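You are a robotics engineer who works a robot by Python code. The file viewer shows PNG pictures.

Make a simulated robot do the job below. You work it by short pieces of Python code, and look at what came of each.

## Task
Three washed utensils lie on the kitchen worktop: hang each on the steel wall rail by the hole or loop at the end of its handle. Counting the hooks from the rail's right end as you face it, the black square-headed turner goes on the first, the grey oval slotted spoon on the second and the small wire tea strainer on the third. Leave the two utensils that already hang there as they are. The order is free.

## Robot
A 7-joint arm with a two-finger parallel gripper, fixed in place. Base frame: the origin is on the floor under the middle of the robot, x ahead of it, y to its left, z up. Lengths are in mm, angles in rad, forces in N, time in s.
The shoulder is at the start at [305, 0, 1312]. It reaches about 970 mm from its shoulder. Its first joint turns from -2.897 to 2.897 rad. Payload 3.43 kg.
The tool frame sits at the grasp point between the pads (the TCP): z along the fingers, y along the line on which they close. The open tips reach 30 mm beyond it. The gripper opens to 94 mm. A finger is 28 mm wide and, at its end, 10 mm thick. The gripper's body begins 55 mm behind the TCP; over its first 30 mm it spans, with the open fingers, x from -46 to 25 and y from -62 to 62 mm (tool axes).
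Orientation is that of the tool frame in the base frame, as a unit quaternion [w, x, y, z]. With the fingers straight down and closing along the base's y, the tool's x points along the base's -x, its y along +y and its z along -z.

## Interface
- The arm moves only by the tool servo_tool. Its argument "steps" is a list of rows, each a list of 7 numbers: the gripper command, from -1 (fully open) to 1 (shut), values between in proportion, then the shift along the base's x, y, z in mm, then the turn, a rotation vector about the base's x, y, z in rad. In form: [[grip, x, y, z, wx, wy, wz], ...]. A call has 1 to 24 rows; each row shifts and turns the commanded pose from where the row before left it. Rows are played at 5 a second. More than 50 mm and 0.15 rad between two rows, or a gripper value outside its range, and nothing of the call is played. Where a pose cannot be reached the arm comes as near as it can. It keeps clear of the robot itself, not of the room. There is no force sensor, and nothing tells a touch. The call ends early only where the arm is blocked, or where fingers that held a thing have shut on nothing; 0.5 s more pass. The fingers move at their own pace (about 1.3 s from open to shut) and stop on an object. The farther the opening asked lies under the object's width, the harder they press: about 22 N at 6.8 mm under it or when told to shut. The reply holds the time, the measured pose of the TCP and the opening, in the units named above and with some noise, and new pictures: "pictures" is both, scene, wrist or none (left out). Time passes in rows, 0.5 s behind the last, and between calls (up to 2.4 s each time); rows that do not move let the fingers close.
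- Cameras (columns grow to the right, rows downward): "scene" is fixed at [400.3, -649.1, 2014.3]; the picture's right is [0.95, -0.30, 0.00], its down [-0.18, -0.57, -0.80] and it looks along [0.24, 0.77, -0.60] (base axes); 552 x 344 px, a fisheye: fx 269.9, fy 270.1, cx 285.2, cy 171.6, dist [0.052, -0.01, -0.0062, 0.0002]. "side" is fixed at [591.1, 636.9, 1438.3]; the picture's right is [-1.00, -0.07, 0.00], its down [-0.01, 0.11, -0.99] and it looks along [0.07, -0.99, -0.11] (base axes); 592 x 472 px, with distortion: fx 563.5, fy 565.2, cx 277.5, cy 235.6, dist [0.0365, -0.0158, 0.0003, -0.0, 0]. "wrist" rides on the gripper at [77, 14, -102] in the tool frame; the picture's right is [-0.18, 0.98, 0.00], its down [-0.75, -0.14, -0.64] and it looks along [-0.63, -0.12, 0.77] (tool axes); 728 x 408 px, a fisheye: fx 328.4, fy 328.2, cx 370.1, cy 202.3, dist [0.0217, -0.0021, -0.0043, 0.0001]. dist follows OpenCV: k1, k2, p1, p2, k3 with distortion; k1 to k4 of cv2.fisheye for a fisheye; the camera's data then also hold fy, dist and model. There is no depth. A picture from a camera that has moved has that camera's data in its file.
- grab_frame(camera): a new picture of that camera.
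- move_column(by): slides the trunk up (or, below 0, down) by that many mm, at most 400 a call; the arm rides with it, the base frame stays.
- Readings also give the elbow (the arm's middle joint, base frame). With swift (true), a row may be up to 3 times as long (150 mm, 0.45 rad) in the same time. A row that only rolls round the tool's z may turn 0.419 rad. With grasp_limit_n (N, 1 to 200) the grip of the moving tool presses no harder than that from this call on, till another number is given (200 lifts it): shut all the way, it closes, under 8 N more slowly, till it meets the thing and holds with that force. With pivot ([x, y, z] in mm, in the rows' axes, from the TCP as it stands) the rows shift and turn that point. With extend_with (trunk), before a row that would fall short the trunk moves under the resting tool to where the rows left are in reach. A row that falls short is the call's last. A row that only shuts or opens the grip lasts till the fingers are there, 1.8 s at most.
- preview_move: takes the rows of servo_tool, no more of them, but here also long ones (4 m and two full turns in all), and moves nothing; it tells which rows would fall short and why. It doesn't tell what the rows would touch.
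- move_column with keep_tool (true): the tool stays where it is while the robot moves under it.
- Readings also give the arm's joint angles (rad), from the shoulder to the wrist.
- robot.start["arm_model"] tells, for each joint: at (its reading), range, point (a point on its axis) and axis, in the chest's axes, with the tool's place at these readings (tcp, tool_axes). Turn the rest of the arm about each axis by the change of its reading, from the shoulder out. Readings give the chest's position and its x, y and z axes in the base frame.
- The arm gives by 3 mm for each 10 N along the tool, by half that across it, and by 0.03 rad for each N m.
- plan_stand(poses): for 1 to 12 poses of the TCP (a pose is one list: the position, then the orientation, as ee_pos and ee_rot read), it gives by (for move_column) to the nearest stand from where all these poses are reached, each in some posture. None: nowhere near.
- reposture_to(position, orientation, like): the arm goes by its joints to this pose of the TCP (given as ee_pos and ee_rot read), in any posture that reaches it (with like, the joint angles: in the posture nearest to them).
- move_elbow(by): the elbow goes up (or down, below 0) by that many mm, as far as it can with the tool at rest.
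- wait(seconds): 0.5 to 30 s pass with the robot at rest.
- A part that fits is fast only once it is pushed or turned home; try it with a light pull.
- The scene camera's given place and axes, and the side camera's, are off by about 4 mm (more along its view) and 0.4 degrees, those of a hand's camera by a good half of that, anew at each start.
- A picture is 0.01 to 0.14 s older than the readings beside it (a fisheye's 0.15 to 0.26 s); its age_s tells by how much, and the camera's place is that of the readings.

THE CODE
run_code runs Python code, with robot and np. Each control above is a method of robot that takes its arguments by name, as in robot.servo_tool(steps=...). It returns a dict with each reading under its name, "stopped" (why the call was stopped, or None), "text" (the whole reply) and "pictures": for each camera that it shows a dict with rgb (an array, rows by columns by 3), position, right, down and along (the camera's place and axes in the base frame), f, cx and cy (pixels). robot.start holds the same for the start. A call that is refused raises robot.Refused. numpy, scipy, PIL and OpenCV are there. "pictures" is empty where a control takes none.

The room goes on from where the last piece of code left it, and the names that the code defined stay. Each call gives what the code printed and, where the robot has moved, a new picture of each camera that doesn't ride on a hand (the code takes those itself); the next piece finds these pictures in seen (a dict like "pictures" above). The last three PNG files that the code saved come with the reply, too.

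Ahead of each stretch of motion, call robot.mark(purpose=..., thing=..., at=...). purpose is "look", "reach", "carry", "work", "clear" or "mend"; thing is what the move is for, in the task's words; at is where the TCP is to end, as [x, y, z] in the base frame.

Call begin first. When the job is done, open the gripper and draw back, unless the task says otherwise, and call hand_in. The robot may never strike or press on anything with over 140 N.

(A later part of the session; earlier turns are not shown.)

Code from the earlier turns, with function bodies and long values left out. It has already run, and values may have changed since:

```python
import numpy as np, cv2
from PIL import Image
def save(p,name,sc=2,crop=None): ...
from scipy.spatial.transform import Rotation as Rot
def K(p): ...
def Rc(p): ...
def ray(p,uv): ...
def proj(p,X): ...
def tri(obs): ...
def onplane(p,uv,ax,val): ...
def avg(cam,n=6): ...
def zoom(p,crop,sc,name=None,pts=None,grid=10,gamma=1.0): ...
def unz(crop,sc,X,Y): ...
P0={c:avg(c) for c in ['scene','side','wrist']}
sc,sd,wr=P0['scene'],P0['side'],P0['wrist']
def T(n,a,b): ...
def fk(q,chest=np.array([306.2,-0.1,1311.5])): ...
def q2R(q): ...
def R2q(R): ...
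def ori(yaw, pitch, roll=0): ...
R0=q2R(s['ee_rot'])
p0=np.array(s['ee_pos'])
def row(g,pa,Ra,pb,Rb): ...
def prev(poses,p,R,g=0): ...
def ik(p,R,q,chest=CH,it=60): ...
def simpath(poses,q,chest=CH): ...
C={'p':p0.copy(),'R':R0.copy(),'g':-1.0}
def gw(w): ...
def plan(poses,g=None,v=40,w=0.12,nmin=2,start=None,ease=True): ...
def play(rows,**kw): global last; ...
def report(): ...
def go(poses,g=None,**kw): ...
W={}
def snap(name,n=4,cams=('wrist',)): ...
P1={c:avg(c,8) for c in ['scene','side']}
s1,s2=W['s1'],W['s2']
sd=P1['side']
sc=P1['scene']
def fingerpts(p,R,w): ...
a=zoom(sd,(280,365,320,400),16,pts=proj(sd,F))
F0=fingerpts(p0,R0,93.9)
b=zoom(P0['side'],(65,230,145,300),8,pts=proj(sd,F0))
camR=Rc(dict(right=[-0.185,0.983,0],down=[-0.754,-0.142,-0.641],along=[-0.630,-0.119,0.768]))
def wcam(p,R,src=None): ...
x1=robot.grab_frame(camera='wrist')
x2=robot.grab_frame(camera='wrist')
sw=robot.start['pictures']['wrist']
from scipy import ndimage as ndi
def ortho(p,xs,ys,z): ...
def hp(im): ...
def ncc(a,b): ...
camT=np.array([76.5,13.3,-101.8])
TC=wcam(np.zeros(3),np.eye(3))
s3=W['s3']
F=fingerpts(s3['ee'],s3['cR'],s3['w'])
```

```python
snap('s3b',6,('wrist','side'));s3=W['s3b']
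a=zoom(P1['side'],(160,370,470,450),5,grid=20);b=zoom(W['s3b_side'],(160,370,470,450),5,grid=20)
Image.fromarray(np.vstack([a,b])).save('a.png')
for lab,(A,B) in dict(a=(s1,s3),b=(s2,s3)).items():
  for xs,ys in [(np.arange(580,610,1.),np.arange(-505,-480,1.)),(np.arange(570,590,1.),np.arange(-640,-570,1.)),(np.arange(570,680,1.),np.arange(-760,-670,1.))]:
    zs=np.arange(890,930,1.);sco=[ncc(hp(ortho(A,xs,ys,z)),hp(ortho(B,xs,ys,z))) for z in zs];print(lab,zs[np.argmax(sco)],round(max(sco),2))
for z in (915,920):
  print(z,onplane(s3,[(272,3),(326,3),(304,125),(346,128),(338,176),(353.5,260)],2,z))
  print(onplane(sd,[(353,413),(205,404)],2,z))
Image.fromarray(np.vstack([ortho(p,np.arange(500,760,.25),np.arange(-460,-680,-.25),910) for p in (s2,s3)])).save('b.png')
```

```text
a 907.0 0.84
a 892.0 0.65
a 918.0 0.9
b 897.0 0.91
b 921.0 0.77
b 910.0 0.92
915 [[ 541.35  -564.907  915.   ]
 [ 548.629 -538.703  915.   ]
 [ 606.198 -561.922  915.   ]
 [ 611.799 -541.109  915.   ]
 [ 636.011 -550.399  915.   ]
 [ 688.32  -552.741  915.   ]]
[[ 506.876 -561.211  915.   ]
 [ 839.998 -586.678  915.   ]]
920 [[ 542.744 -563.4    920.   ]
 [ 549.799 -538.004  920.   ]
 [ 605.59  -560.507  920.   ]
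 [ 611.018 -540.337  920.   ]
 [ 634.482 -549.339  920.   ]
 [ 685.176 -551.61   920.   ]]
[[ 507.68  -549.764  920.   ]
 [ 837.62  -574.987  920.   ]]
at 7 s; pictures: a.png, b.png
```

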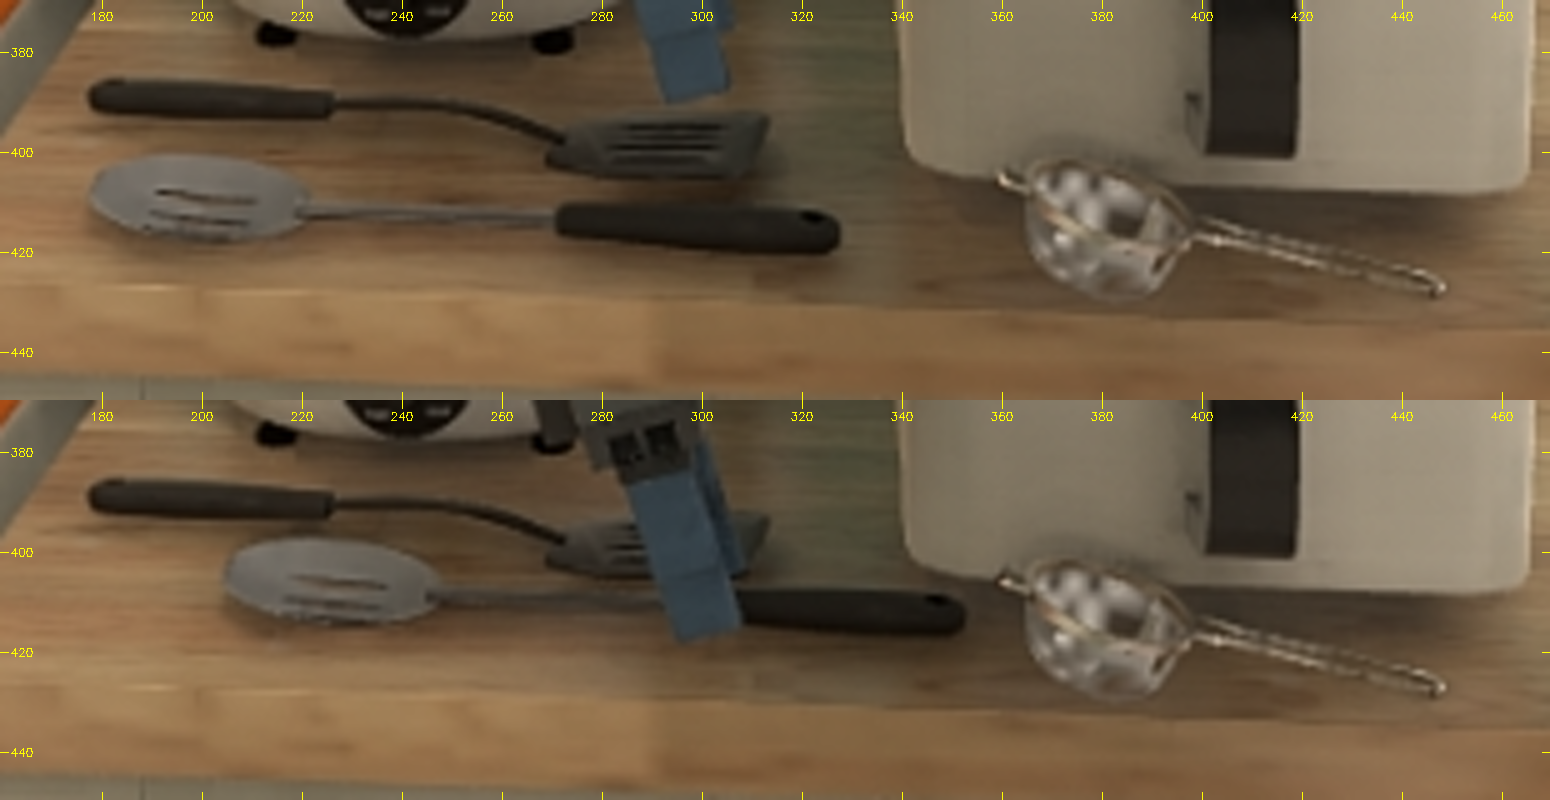

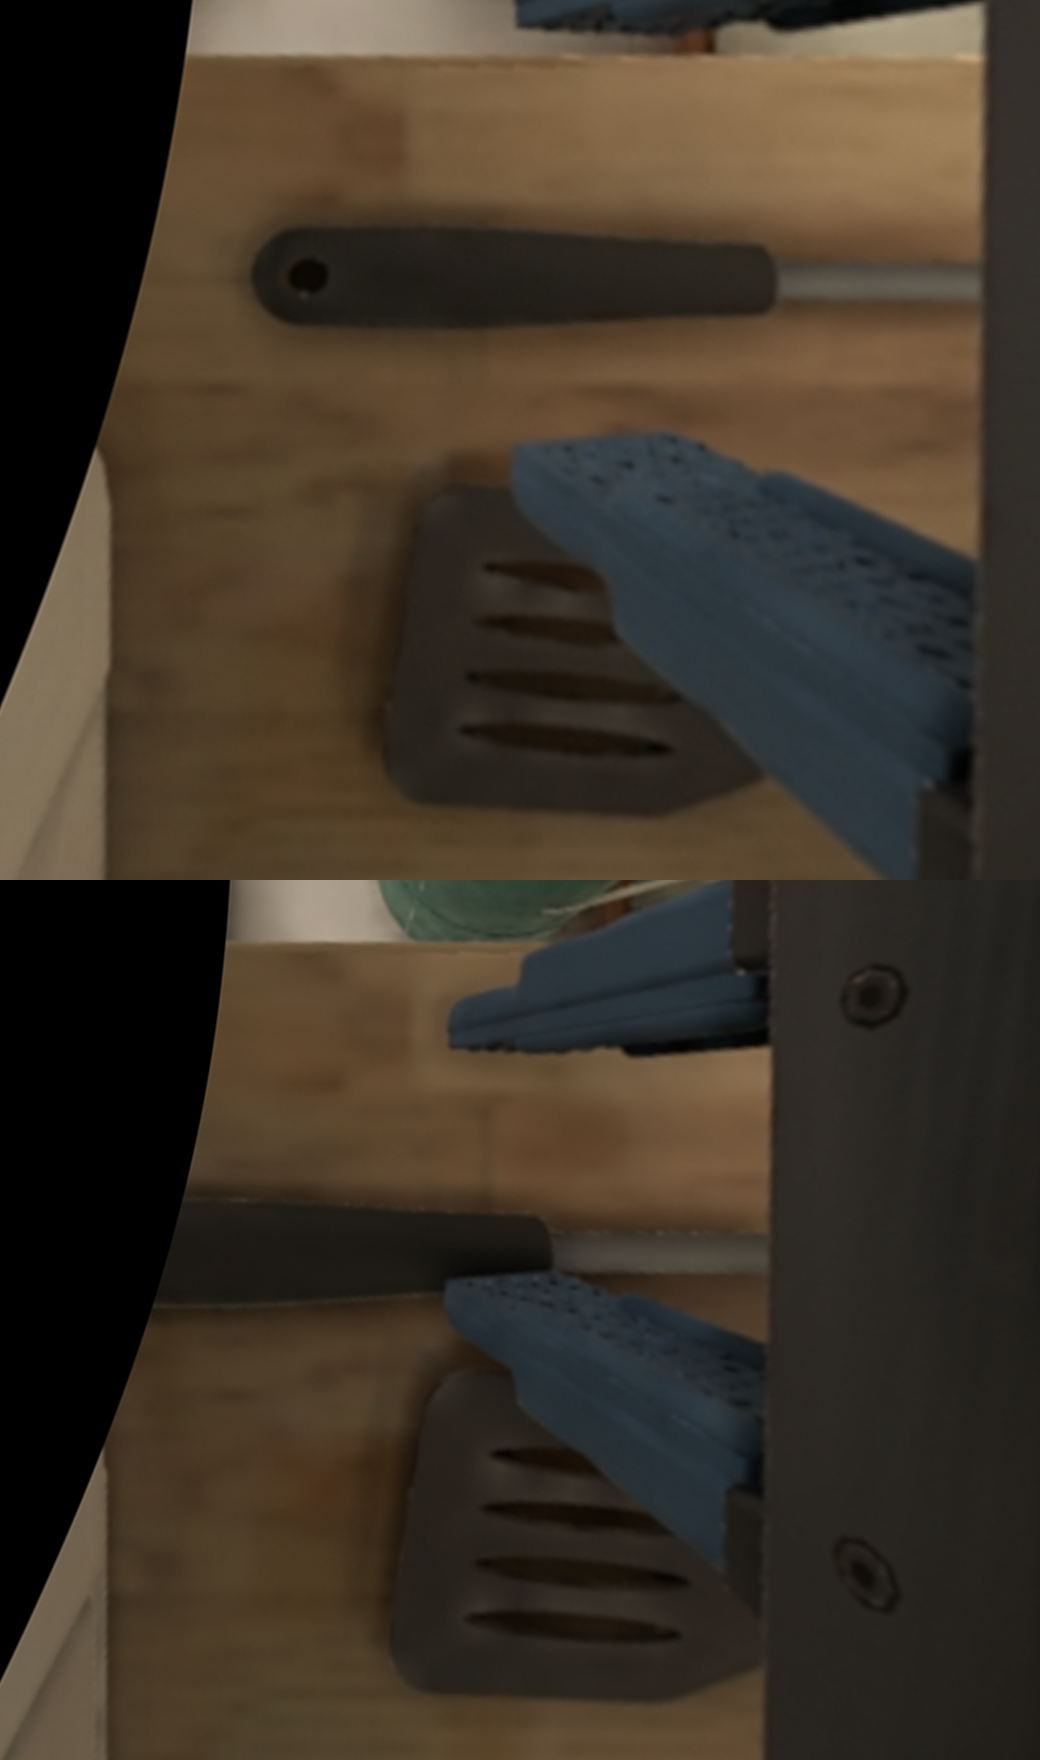

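```python
robot.mark(purpose='reach',thing='grey oval slotted spoon',at=[573,-549,946])
go([((626,-531,970),ori(180,17)),((585,-548,972),ori(180,17)),((573,-549,953),ori(180,17))],g=gw(46),v=20)
snap('s4',6,('wrist','side'))
s4=W['s4'];F=fingerpts(s4['ee'],s4['cR'],s4['w'])
zoom(W['s4_side'],(280,375,360,435),14,'a.png',pts=proj(sd,F),gamma=.7)
zoom(s4,(200,0,520,280),4,'b.png',gamma=.6,grid=20)
```

```text
time_s: 9.4
ee_pos: [572.9, -551.1, 954.3]
ee_rot: [-0.148, 0.0, 0.989, 0.002]
gripper_width: 45.0
joint angles: [1.621, 1.45, -1.838, 1.26, 1.442, -1.562, -0.325]
elbow: [320.9, -399.2, 1258.2]
joints allow a turn about the tool's z of: [3.316, -2.618]
trunk travel left (down, up): [-427.0, 63.0]
chest position: [305.8, -1.9, 1312.4]
chest axes: [[1.0, -0.0001, -0.0012], [0.0001, 1.0, 0.001], [0.0012, -0.001, 1.0]]
cmd [ 573. -549.  953.] err [-0.1 -2.1  1.3] [ 0.004  0.    -0.001]
at 9 s; pictures: scene, side, a.png, b.png
```

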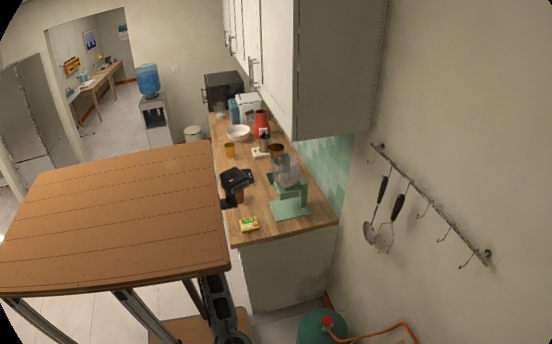

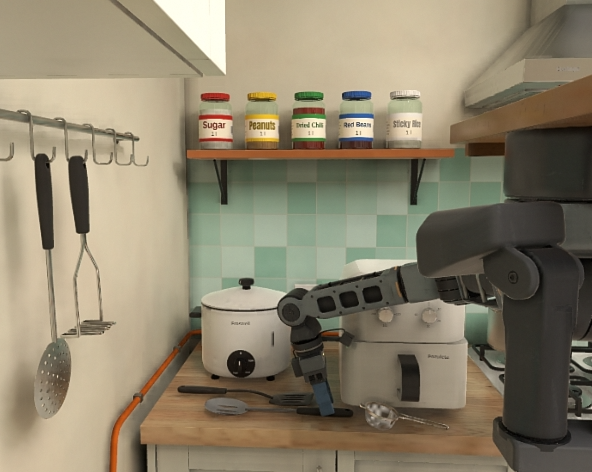

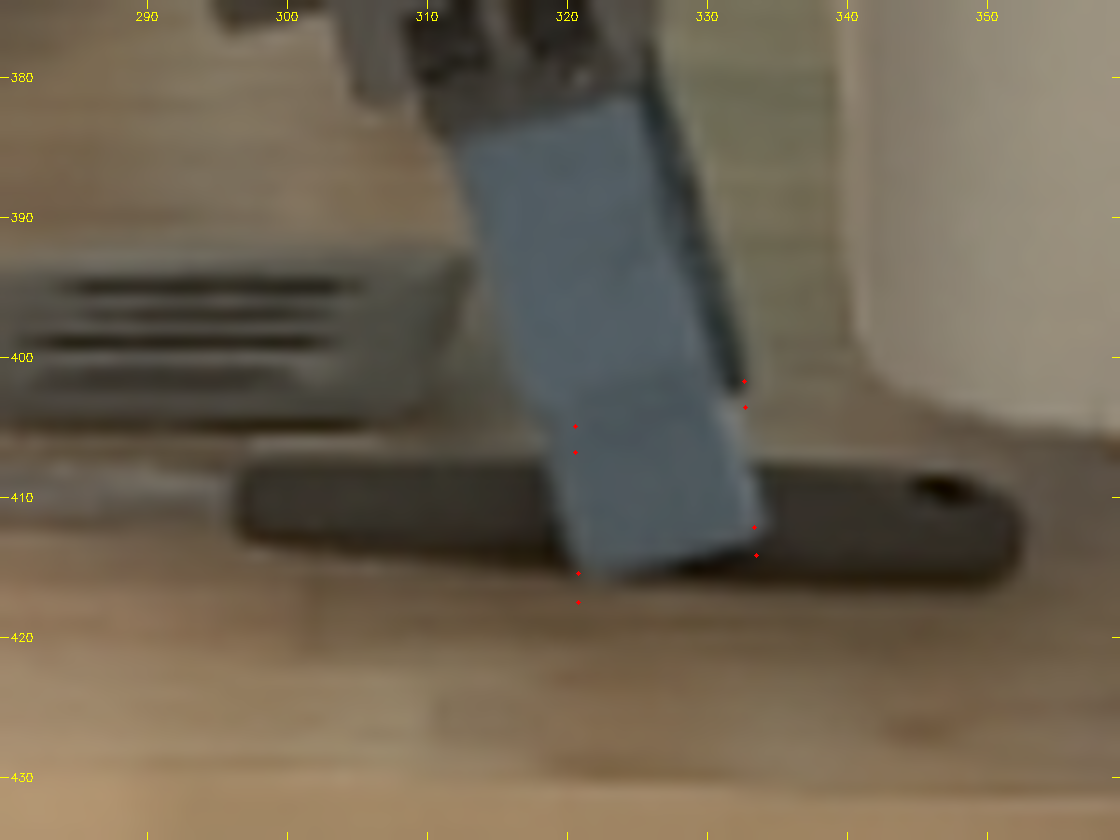

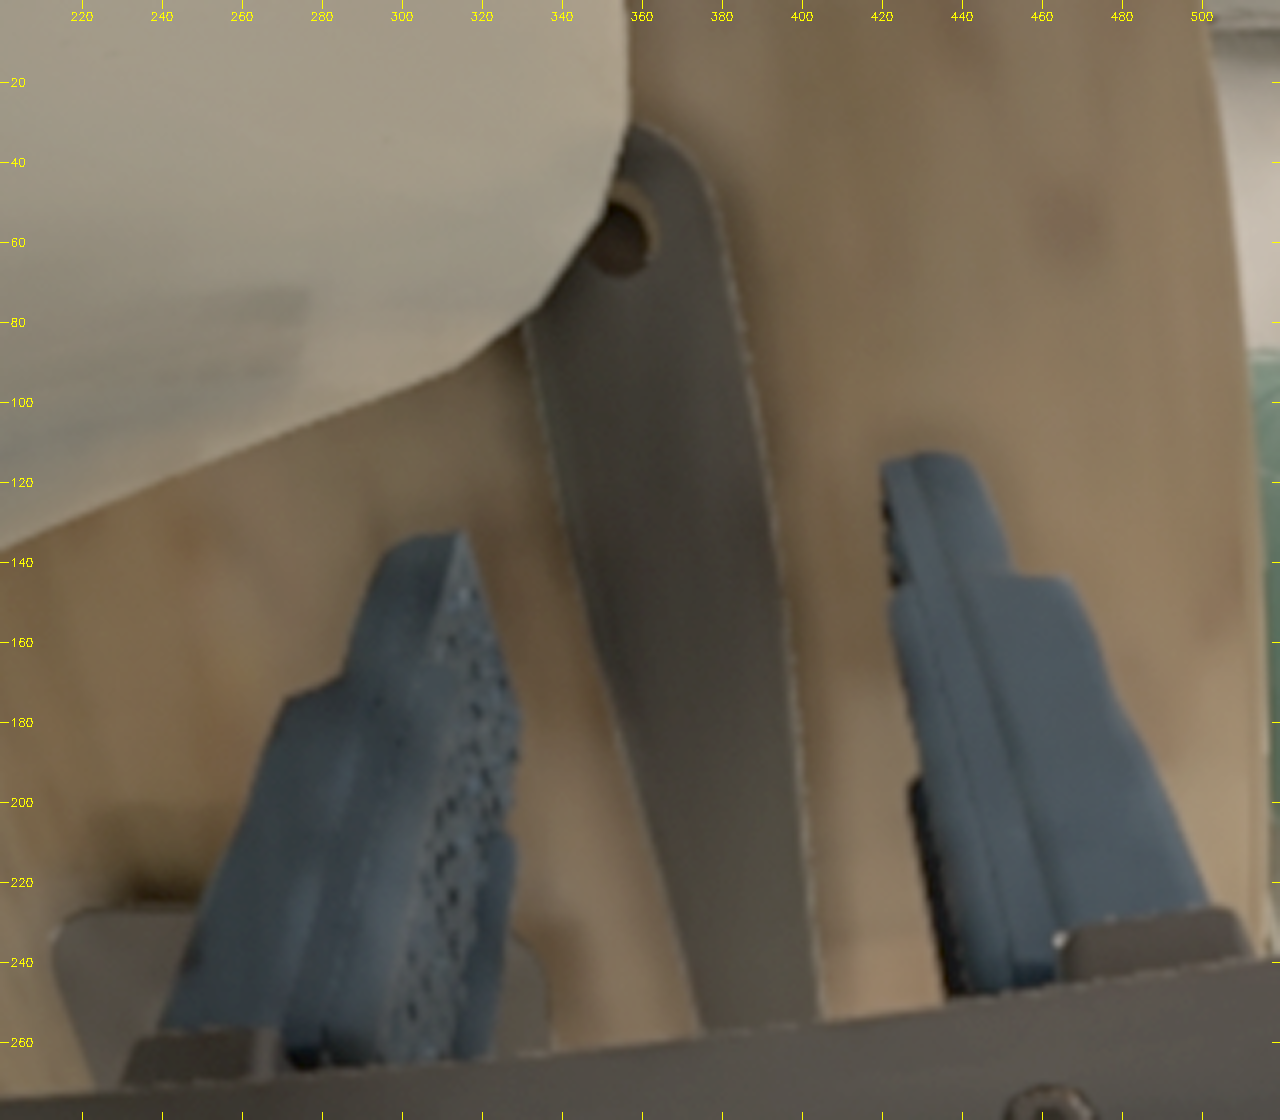

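```python
zoom(s4,(0,0,728,408),2,'a.png',gamma=.7,grid=40)
a=zoom(P0['side'],(290,250,480,440),4,grid=20);b=zoom(W['s4_side'],(290,250,480,440),4,grid=20,pts=proj(sd,s4['position']))
Image.fromarray(np.hstack([a,b])).save('b.png')
print(s4['position'])
Image.fromarray(np.vstack([zoom(W[k],(0,0,400,130),4,gamma=.7,grid=20) for k in ('s1','s2','s3')])).save('c.png')
A=P0['side']['rgb'][335:410,390:470].mean(2).astype(np.float32);B=W['s4_side']['rgb'][335:410,390:470].mean(2).astype(np.float32)
print(cv2.phaseCorrelate(A,B))
```

```text
[ 529.6 -537.3 1074. ]
((-0.022917857386772766, 0.5164212913266653), 0.9756123860677083)
at 9 s; pictures: a.png, b.png, c.png
```

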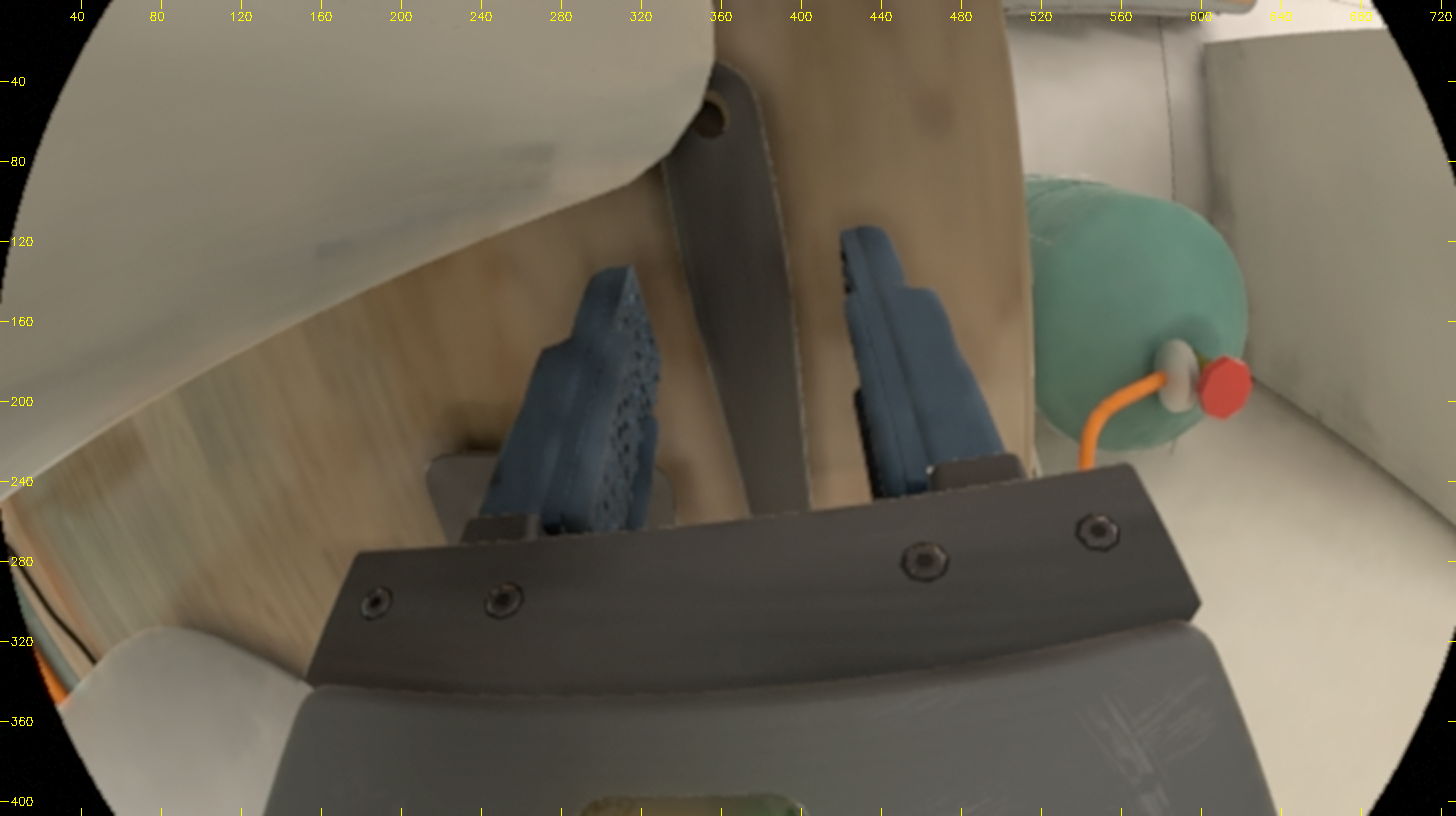

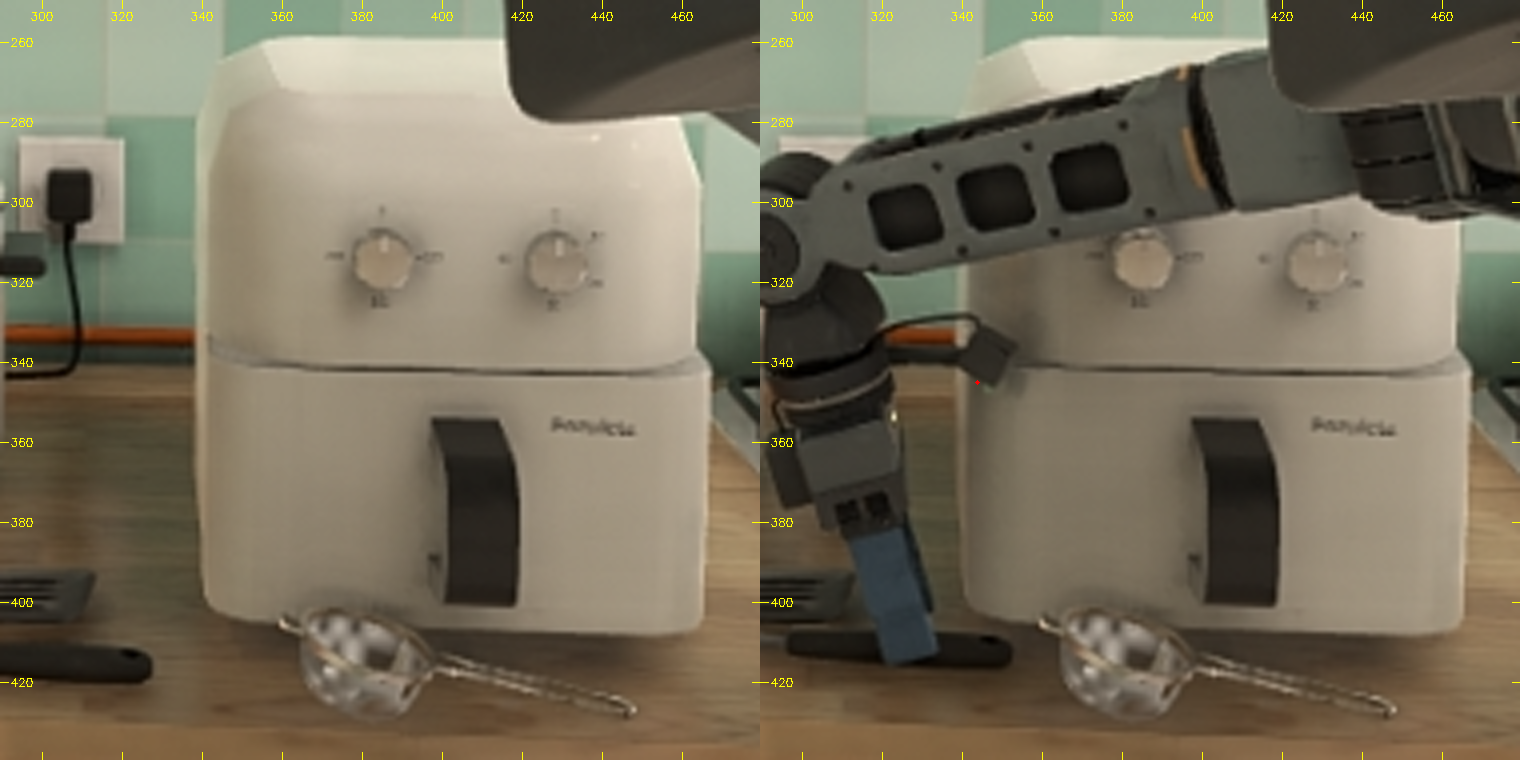

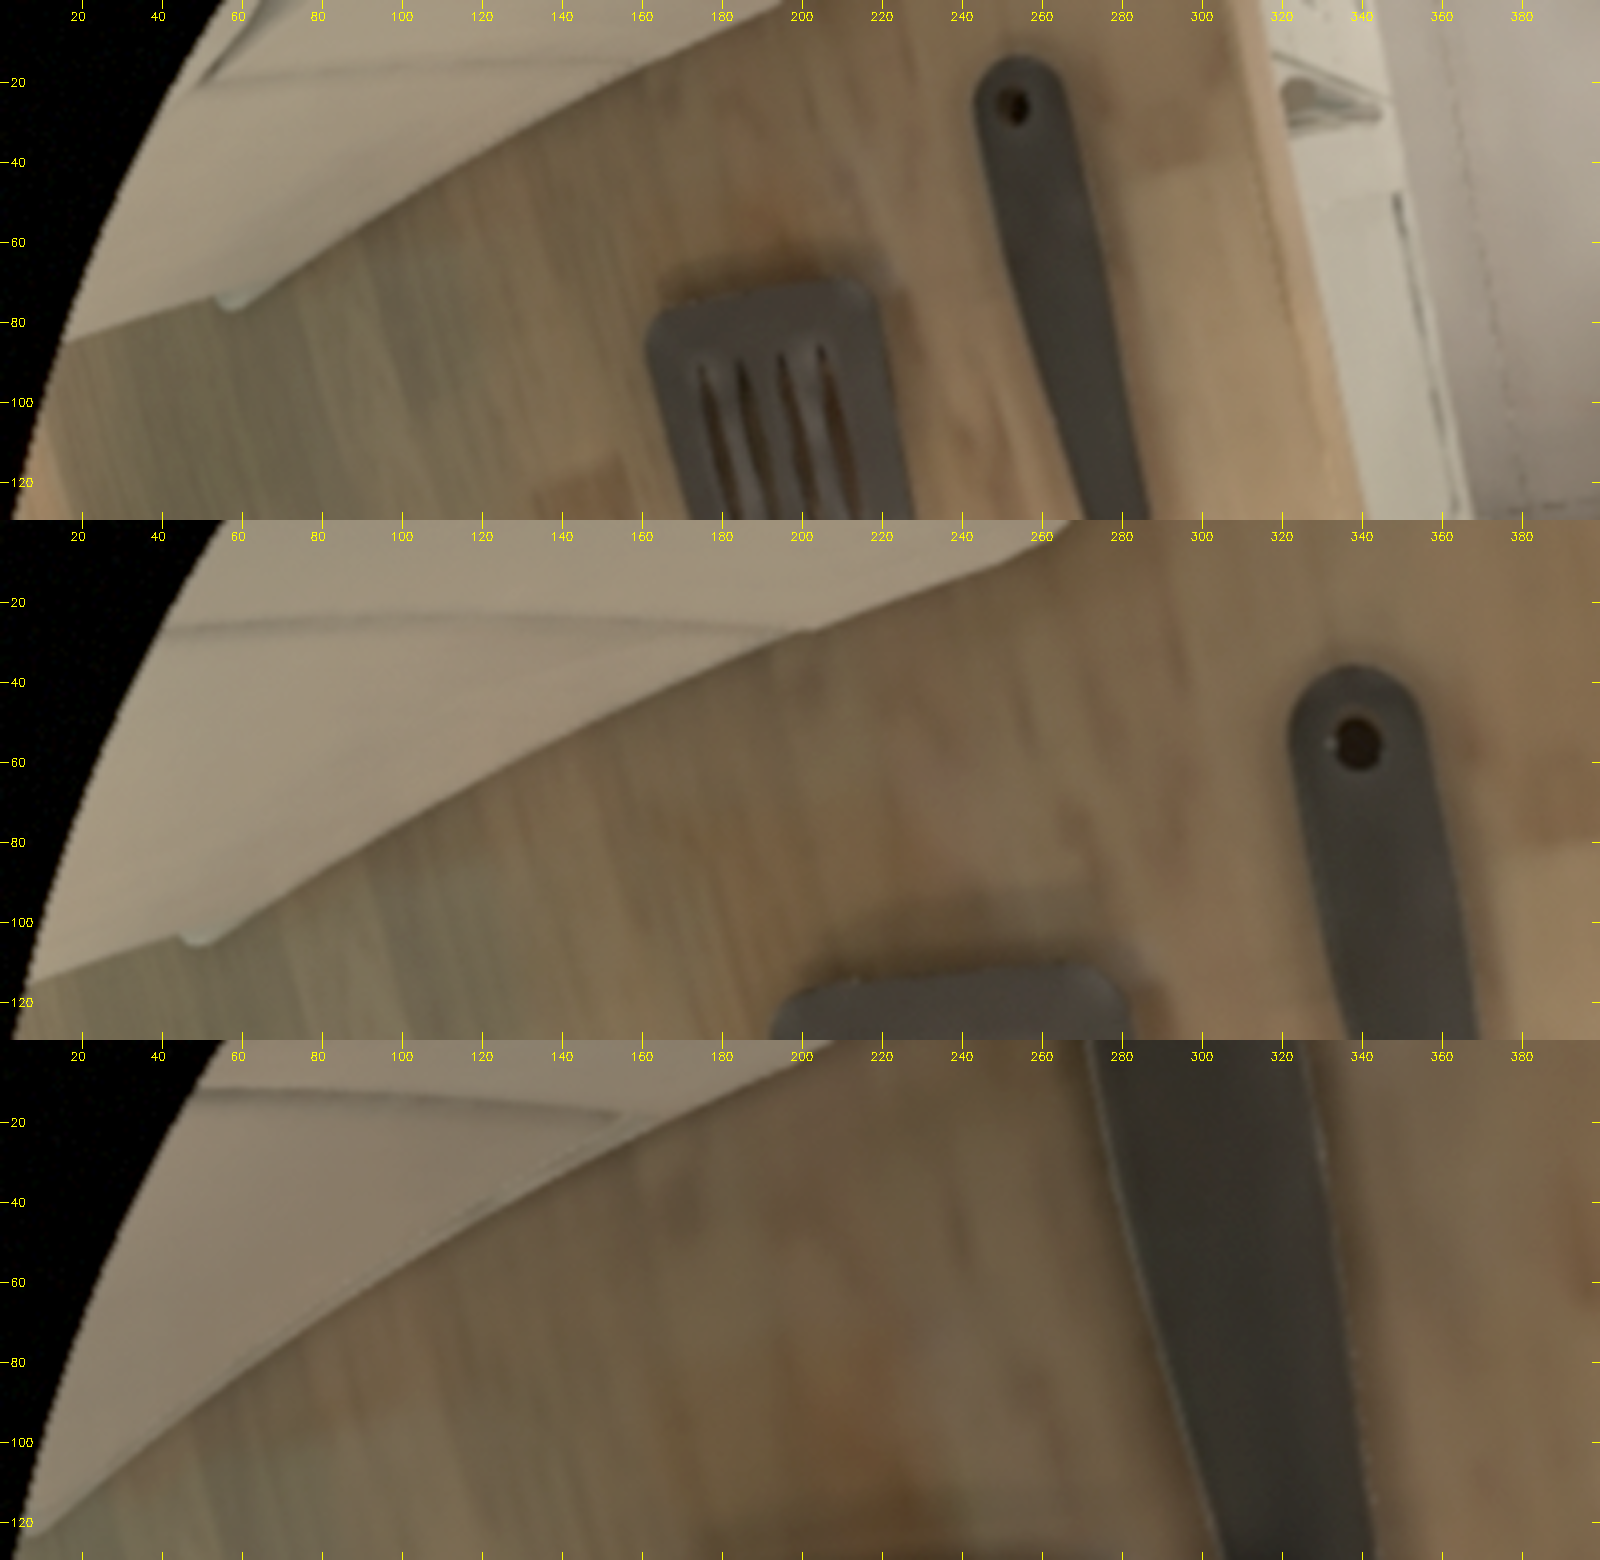

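```python
robot.mark(purpose='reach',thing='grey oval slotted spoon',at=[574,-547,945])
rows=plan([((574,-547,945),ori(180,17))],g=gw(36),v=10)+[[1,0,0,0,0,0,0]]
play(rows)
snap('s5',4,('wrist','side'))
if 15<last['gripper_width']<28:
    robot.mark(purpose='carry',thing='grey oval slotted spoon',at=[600,-490,1050])
    go([((602,-527,950),ori(180,17)),((606,-515,985),ori(180,17)),((600,-490,1050),ori(180,17))],v=20)
    snap('s6',6,('wrist','side'))
    Image.fromarray(np.hstack([zoom(W[k],(270,0,470,280),4,gamma=.6,grid=20) for k in ('s5','s6')])).save('a.png')
    zoom(W['s6_side'],(180,330,360,430),8,'b.png',gamma=.7)
```

```text
time_s: 10.5
ee_pos: [574.6, -549.1, 946.2]
ee_rot: [-0.149, 0.001, 0.989, 0.001]
gripper_width: 23.6
joint angles: [1.616, 1.438, -1.843, 1.257, 1.431, -1.557, -0.318]
elbow: [328.1, -397.0, 1251.4]
joints allow a turn about the tool's z of: [3.316, -2.618]
trunk travel left (down, up): [-427.0, 63.0]
chest position: [305.8, -1.8, 1312.4]
chest axes: [[1.0, 0.0, -0.0012], [0.0, 1.0, 0.001], [0.0012, -0.001, 1.0]]
cmd [ 574. -547.  945.] err [ 0.6 -2.1  1.2] [ 0.002  0.002 -0.002]
STOPPED stopped in row 9: the held thing left the tool; the commanded pose is now the measured one
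time_s: 12.9
ee_pos: [599.6, -492.1, 1050.6]
ee_rot: [-0.149, 0.001, 0.989, 0.001]
gripper_width: 0.1
joint angles: [1.639, 1.581, -1.747, 1.504, 1.553, -1.693, -0.133]
elbow: [317.4, -403.5, 1309.0]
joints allow a turn about the tool's z of: [3.142, -2.793]
trunk travel left (down, up): [-428.0, 62.0]
chest position: [307.7, -2.3, 1311.9]
chest axes: [[1.0, 0.0, -0.0013], [0.0, 1.0, 0.001], [0.0013, -0.001, 1.0]]
stopped in row 9: the held thing left the tool; the commanded pose is now the measured one
cmd [ 600. -490. 1050.] err [-0.4 -2.1  0.6] [ 0.002  0.002 -0.002]
at 14 s; pictures: scene, side, a.png, b.png
```

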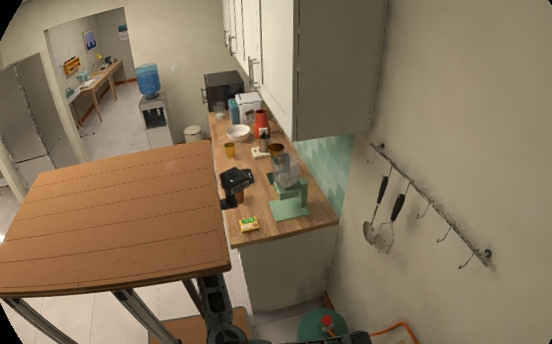

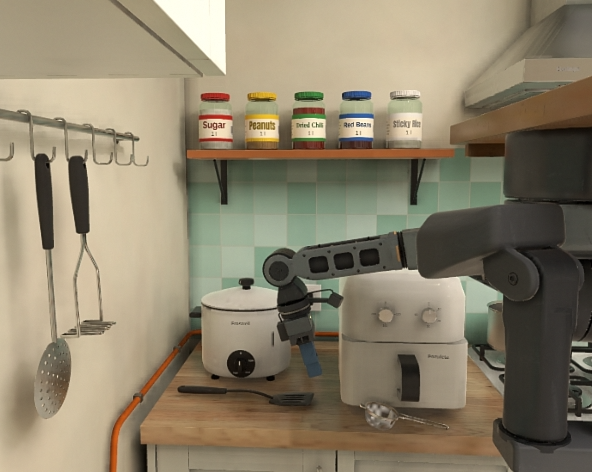

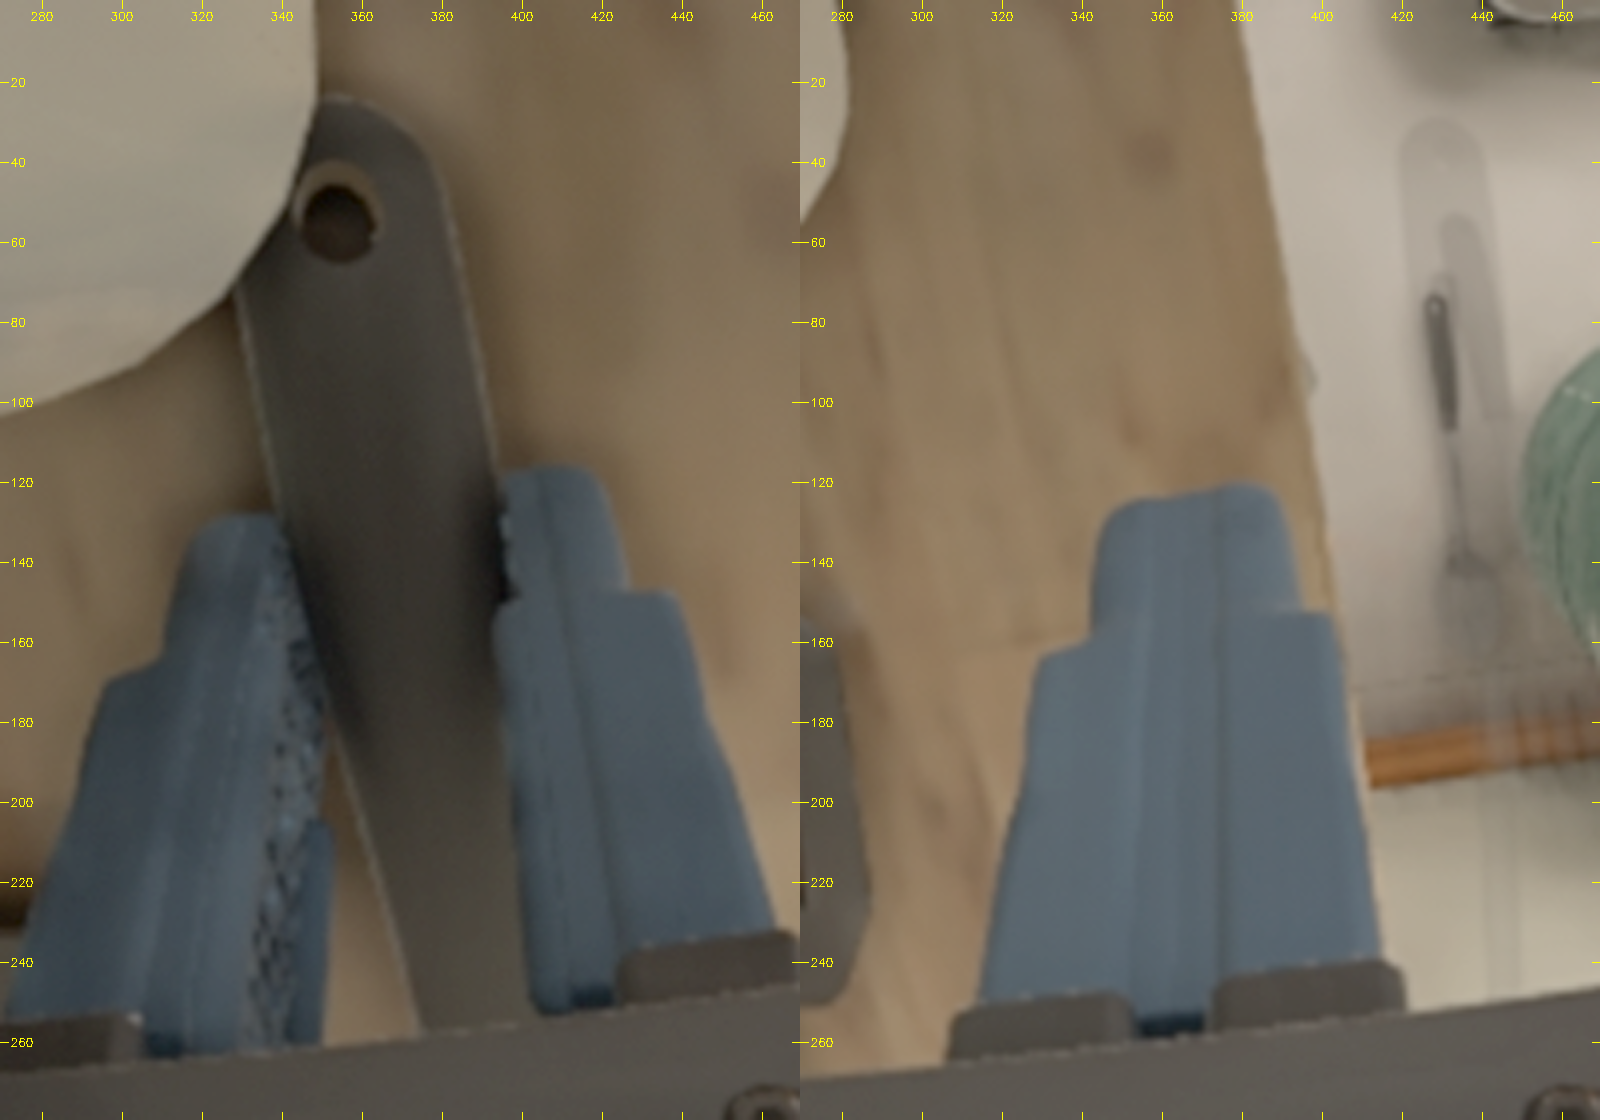

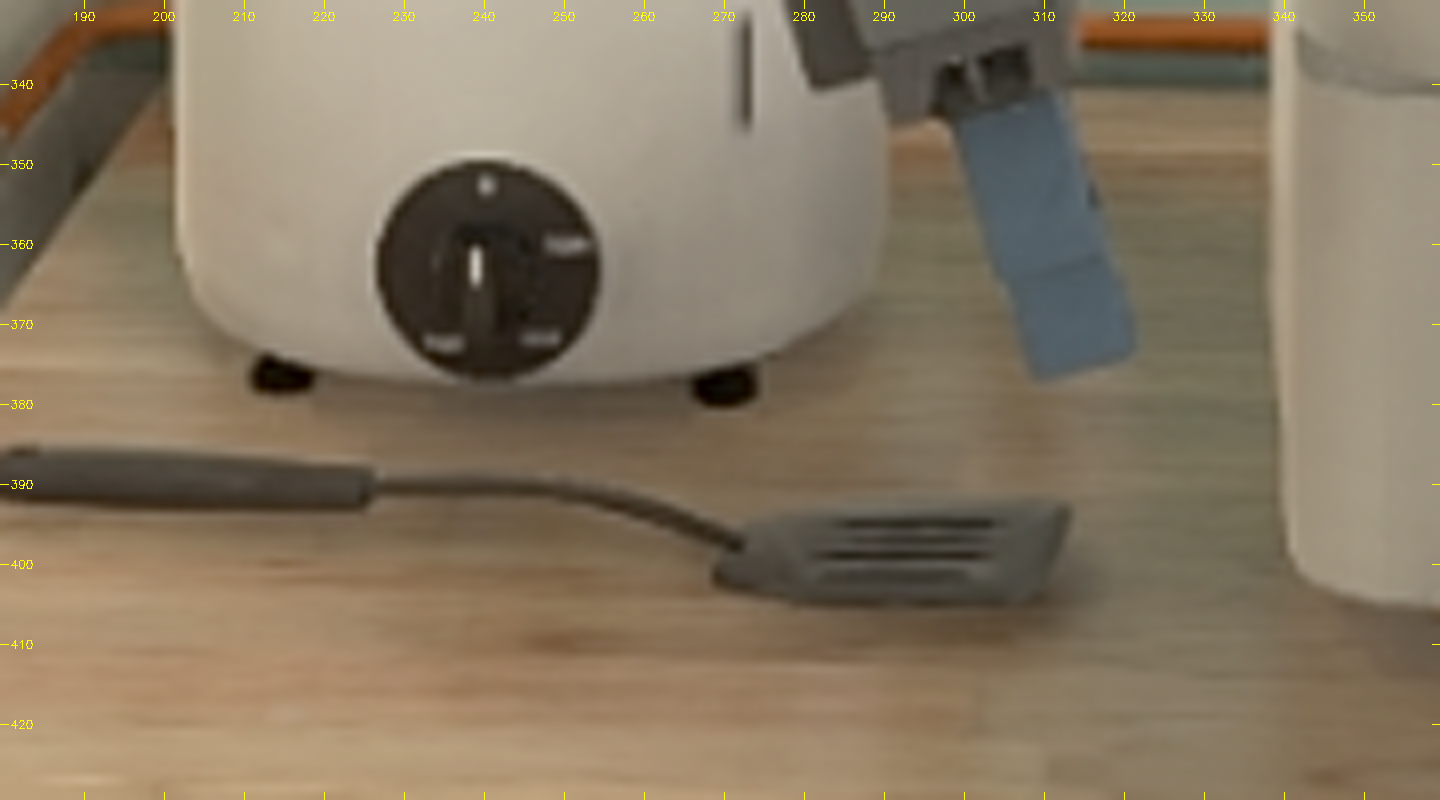

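```python
C['p']=np.array(last['ee_pos']);C['R']=q2R(last['ee_rot'])
snap('f0',6,('wrist','side','scene'));f0=W['f0']
zoom(f0,(0,0,728,408),2,'a.png',gamma=.8,grid=40)
zoom(f0,(380,0,580,220),5,'b.png',gamma=.8,grid=20)
zoom(W['f0_scene'],(100,200,420,344),5,'c.png',grid=20)
```

```text
at 14 s; pictures: a.png, b.png, c.png
```

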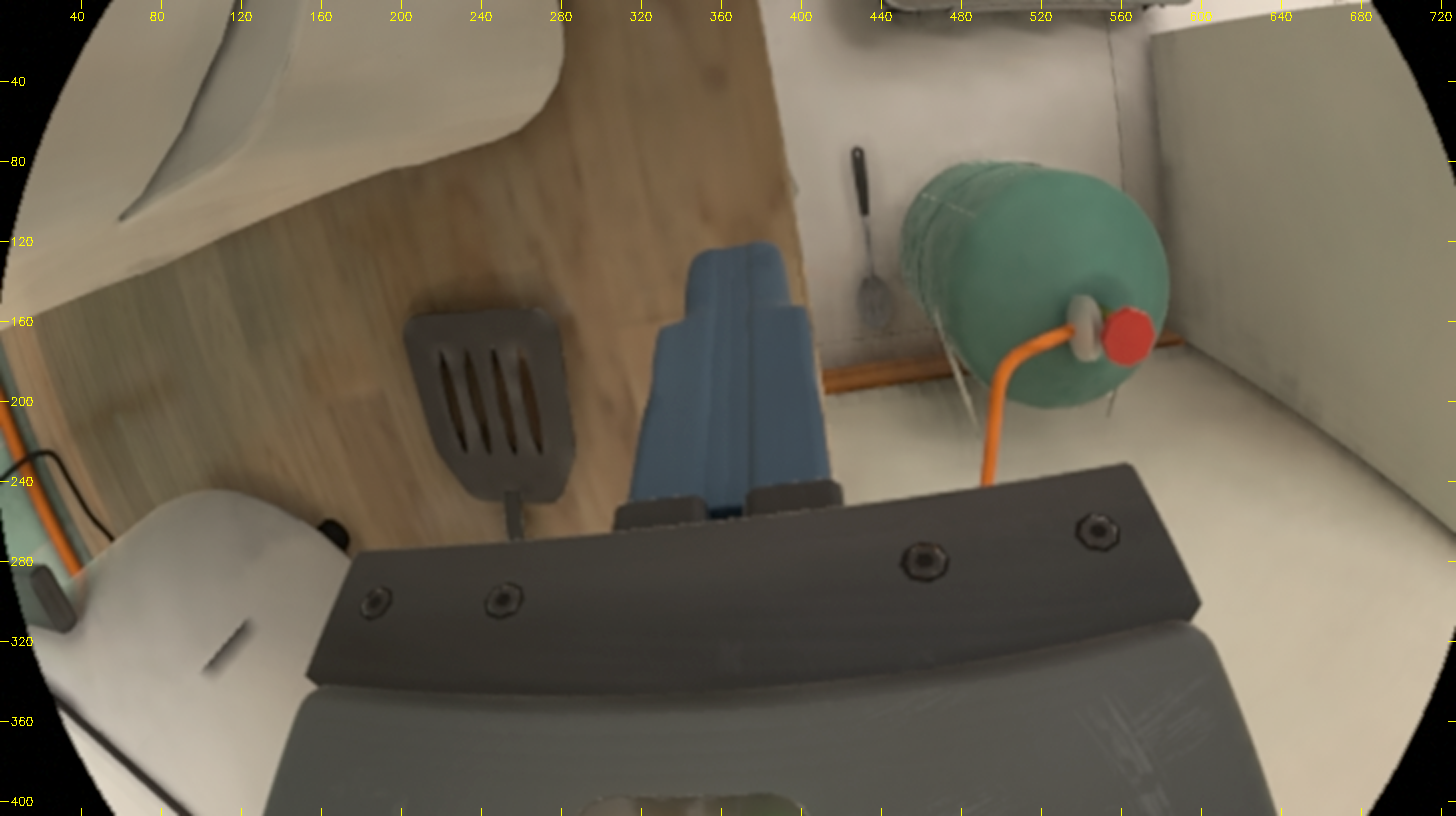

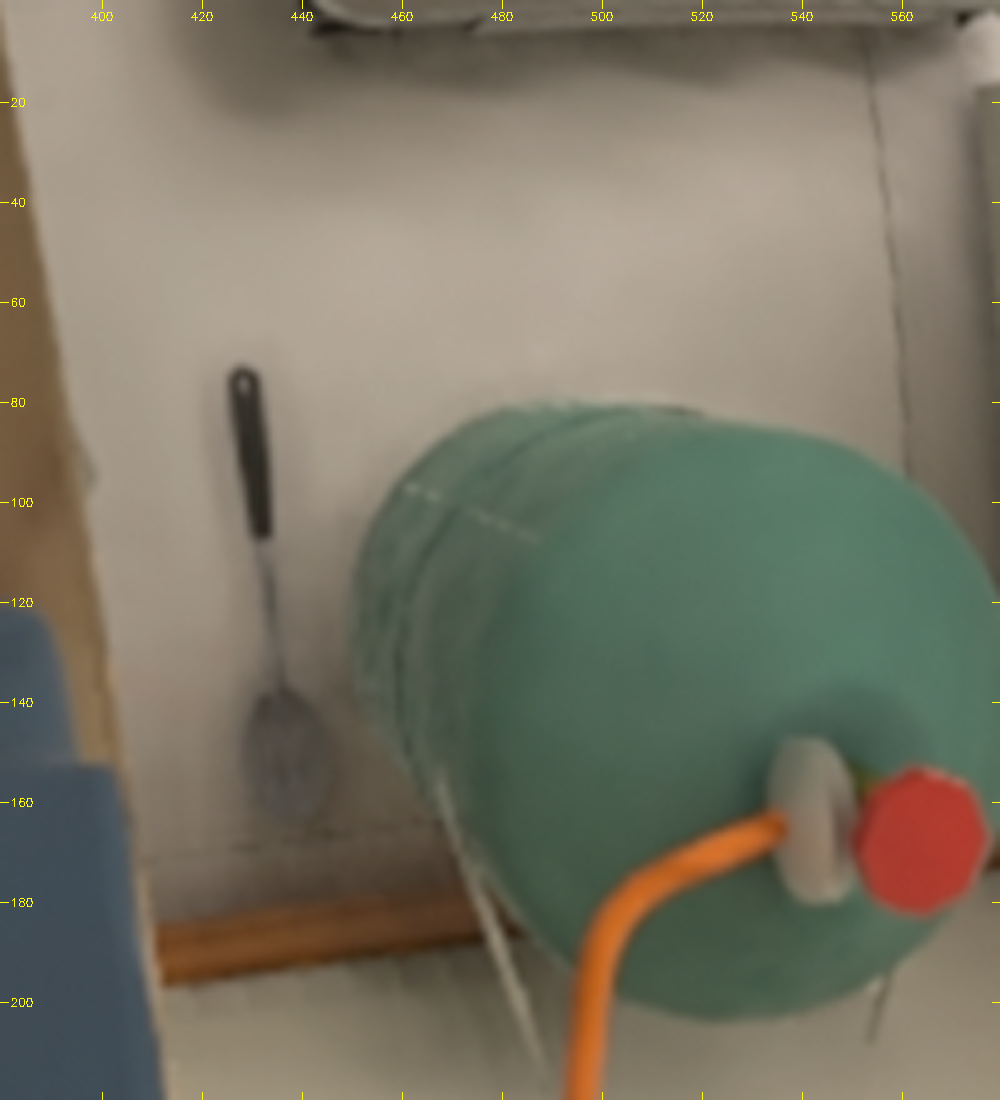

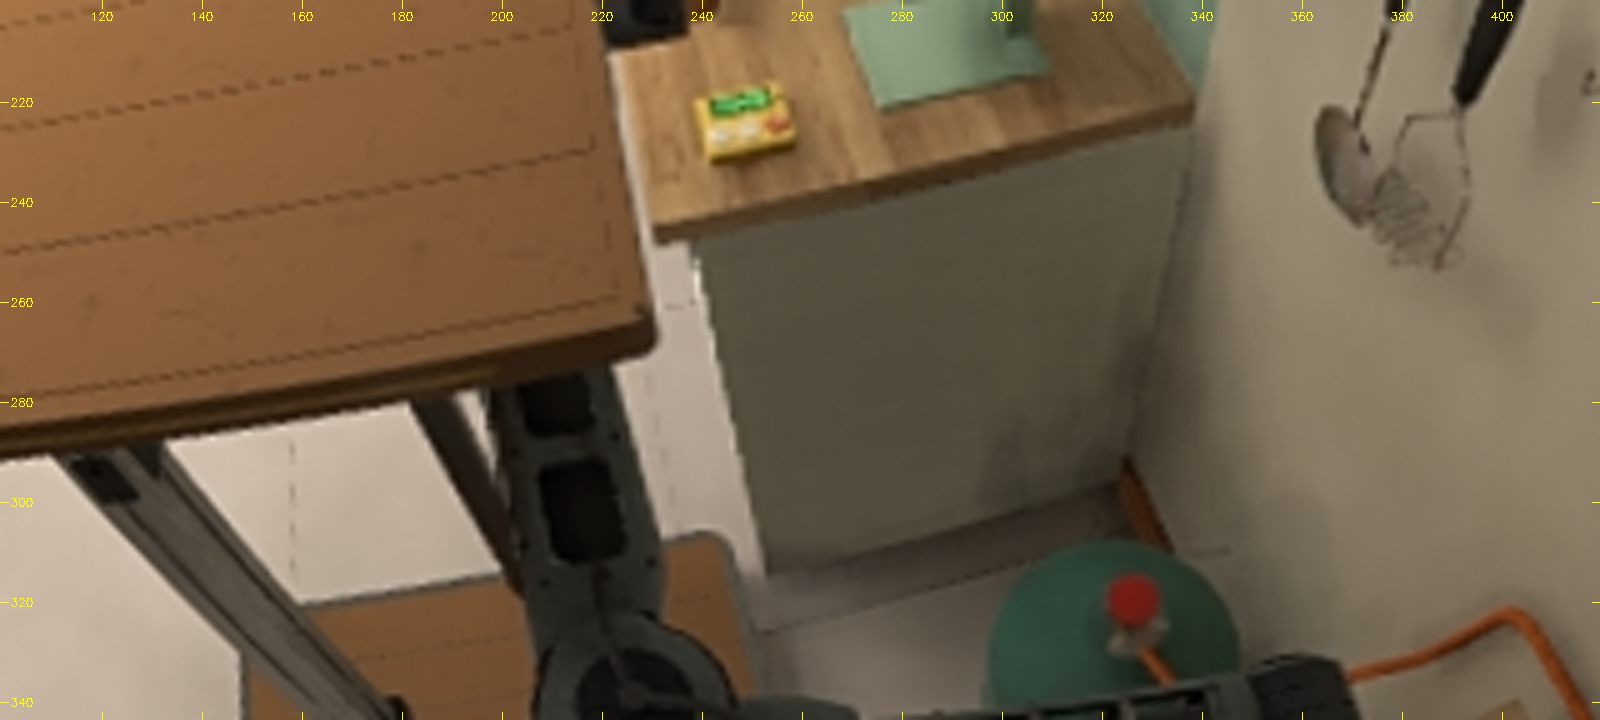

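```python
for z in (8,):
    print(onplane(f0,[(428,73),(428.3,76.5),(432,107.5),(435.5,137),(437.5,164)],2,z))
print('base',onplane(f0,[(445,4),(570,3)],2,100), 'skirt',onplane(f0,[(412,185),(470,179)],2,0))
print('valve',tri([(s1,(520.5,107.8)),(s2,(577.5,146.2)),(f0,(563.5,167)),(s3,(605,165)),(sc,(326.5,319.5))]))
for x in (560,580,600):
  for lean in (0,15,25,30):
    h=np.degrees(np.arctan2(-235,x-305))
    R=Rot.from_rotvec(np.radians(lean)*np.array([np.sin(np.radians(h)),-np.cos(np.radians(h)),0])).as_matrix()@ori(180,0)
    p=np.array([x,-235,6])-30*R[:,2]
    print(x,lean,R[:,2],robot.plan_stand(poses=[list(p)+R2q(R)])['text'], np.linalg.norm(p-205*R[:,2]-np.array([304,0,885.8])))
```

```text
[[ 586.053 -343.657    8.   ]
 [ 598.363 -344.478    8.   ]
 [ 708.827 -347.376    8.   ]
 [ 816.76  -348.912    8.   ]
 [ 918.894 -353.639    8.   ]]
base [[ 367.691 -264.004  100.   ]
 [ 378.669  183.43   100.   ]] skirt [[ 989.203 -458.352    0.   ]
 [ 998.865 -233.952    0.   ]]
valve (array([ 783.654, -154.085,  587.217]), [[-1.0, 0.4], [-0.6, 0.6], [0.6, 1.7], [-0.1, -0.2], [-1.0, -0.1]])
560 0 [ 0.  0. -1.] by: None 732.4807437741964
560 15 [ 0.19  -0.175 -0.966] by: None 712.9835508170324
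560 25 [ 0.311 -0.286 -0.906] by: None 711.5089446608428
560 30 [ 0.368 -0.339 -0.866] by: None 714.3272279333821
580 0 [ 0.  0. -1.] by: None 739.708077554923
580 15 [ 0.197 -0.168 -0.966] by: None 719.1401616976364
580 25 [ 0.321 -0.275 -0.906] by: None 716.8739776805991
580 30 [ 0.38  -0.325 -0.866] by: None 719.2924842708305
600 0 [ 0.  0. -1.] by: None 747.4008563013558
600 15 [ 0.202 -0.161 -0.966] by: None 725.7569191390958
600 25 [ 0.331 -0.263 -0.906] by: None 722.6889873737929
600 30 [ 0.391 -0.312 -0.866] by: None 724.7005088222649
at 14 s; pictures: scene, side
```

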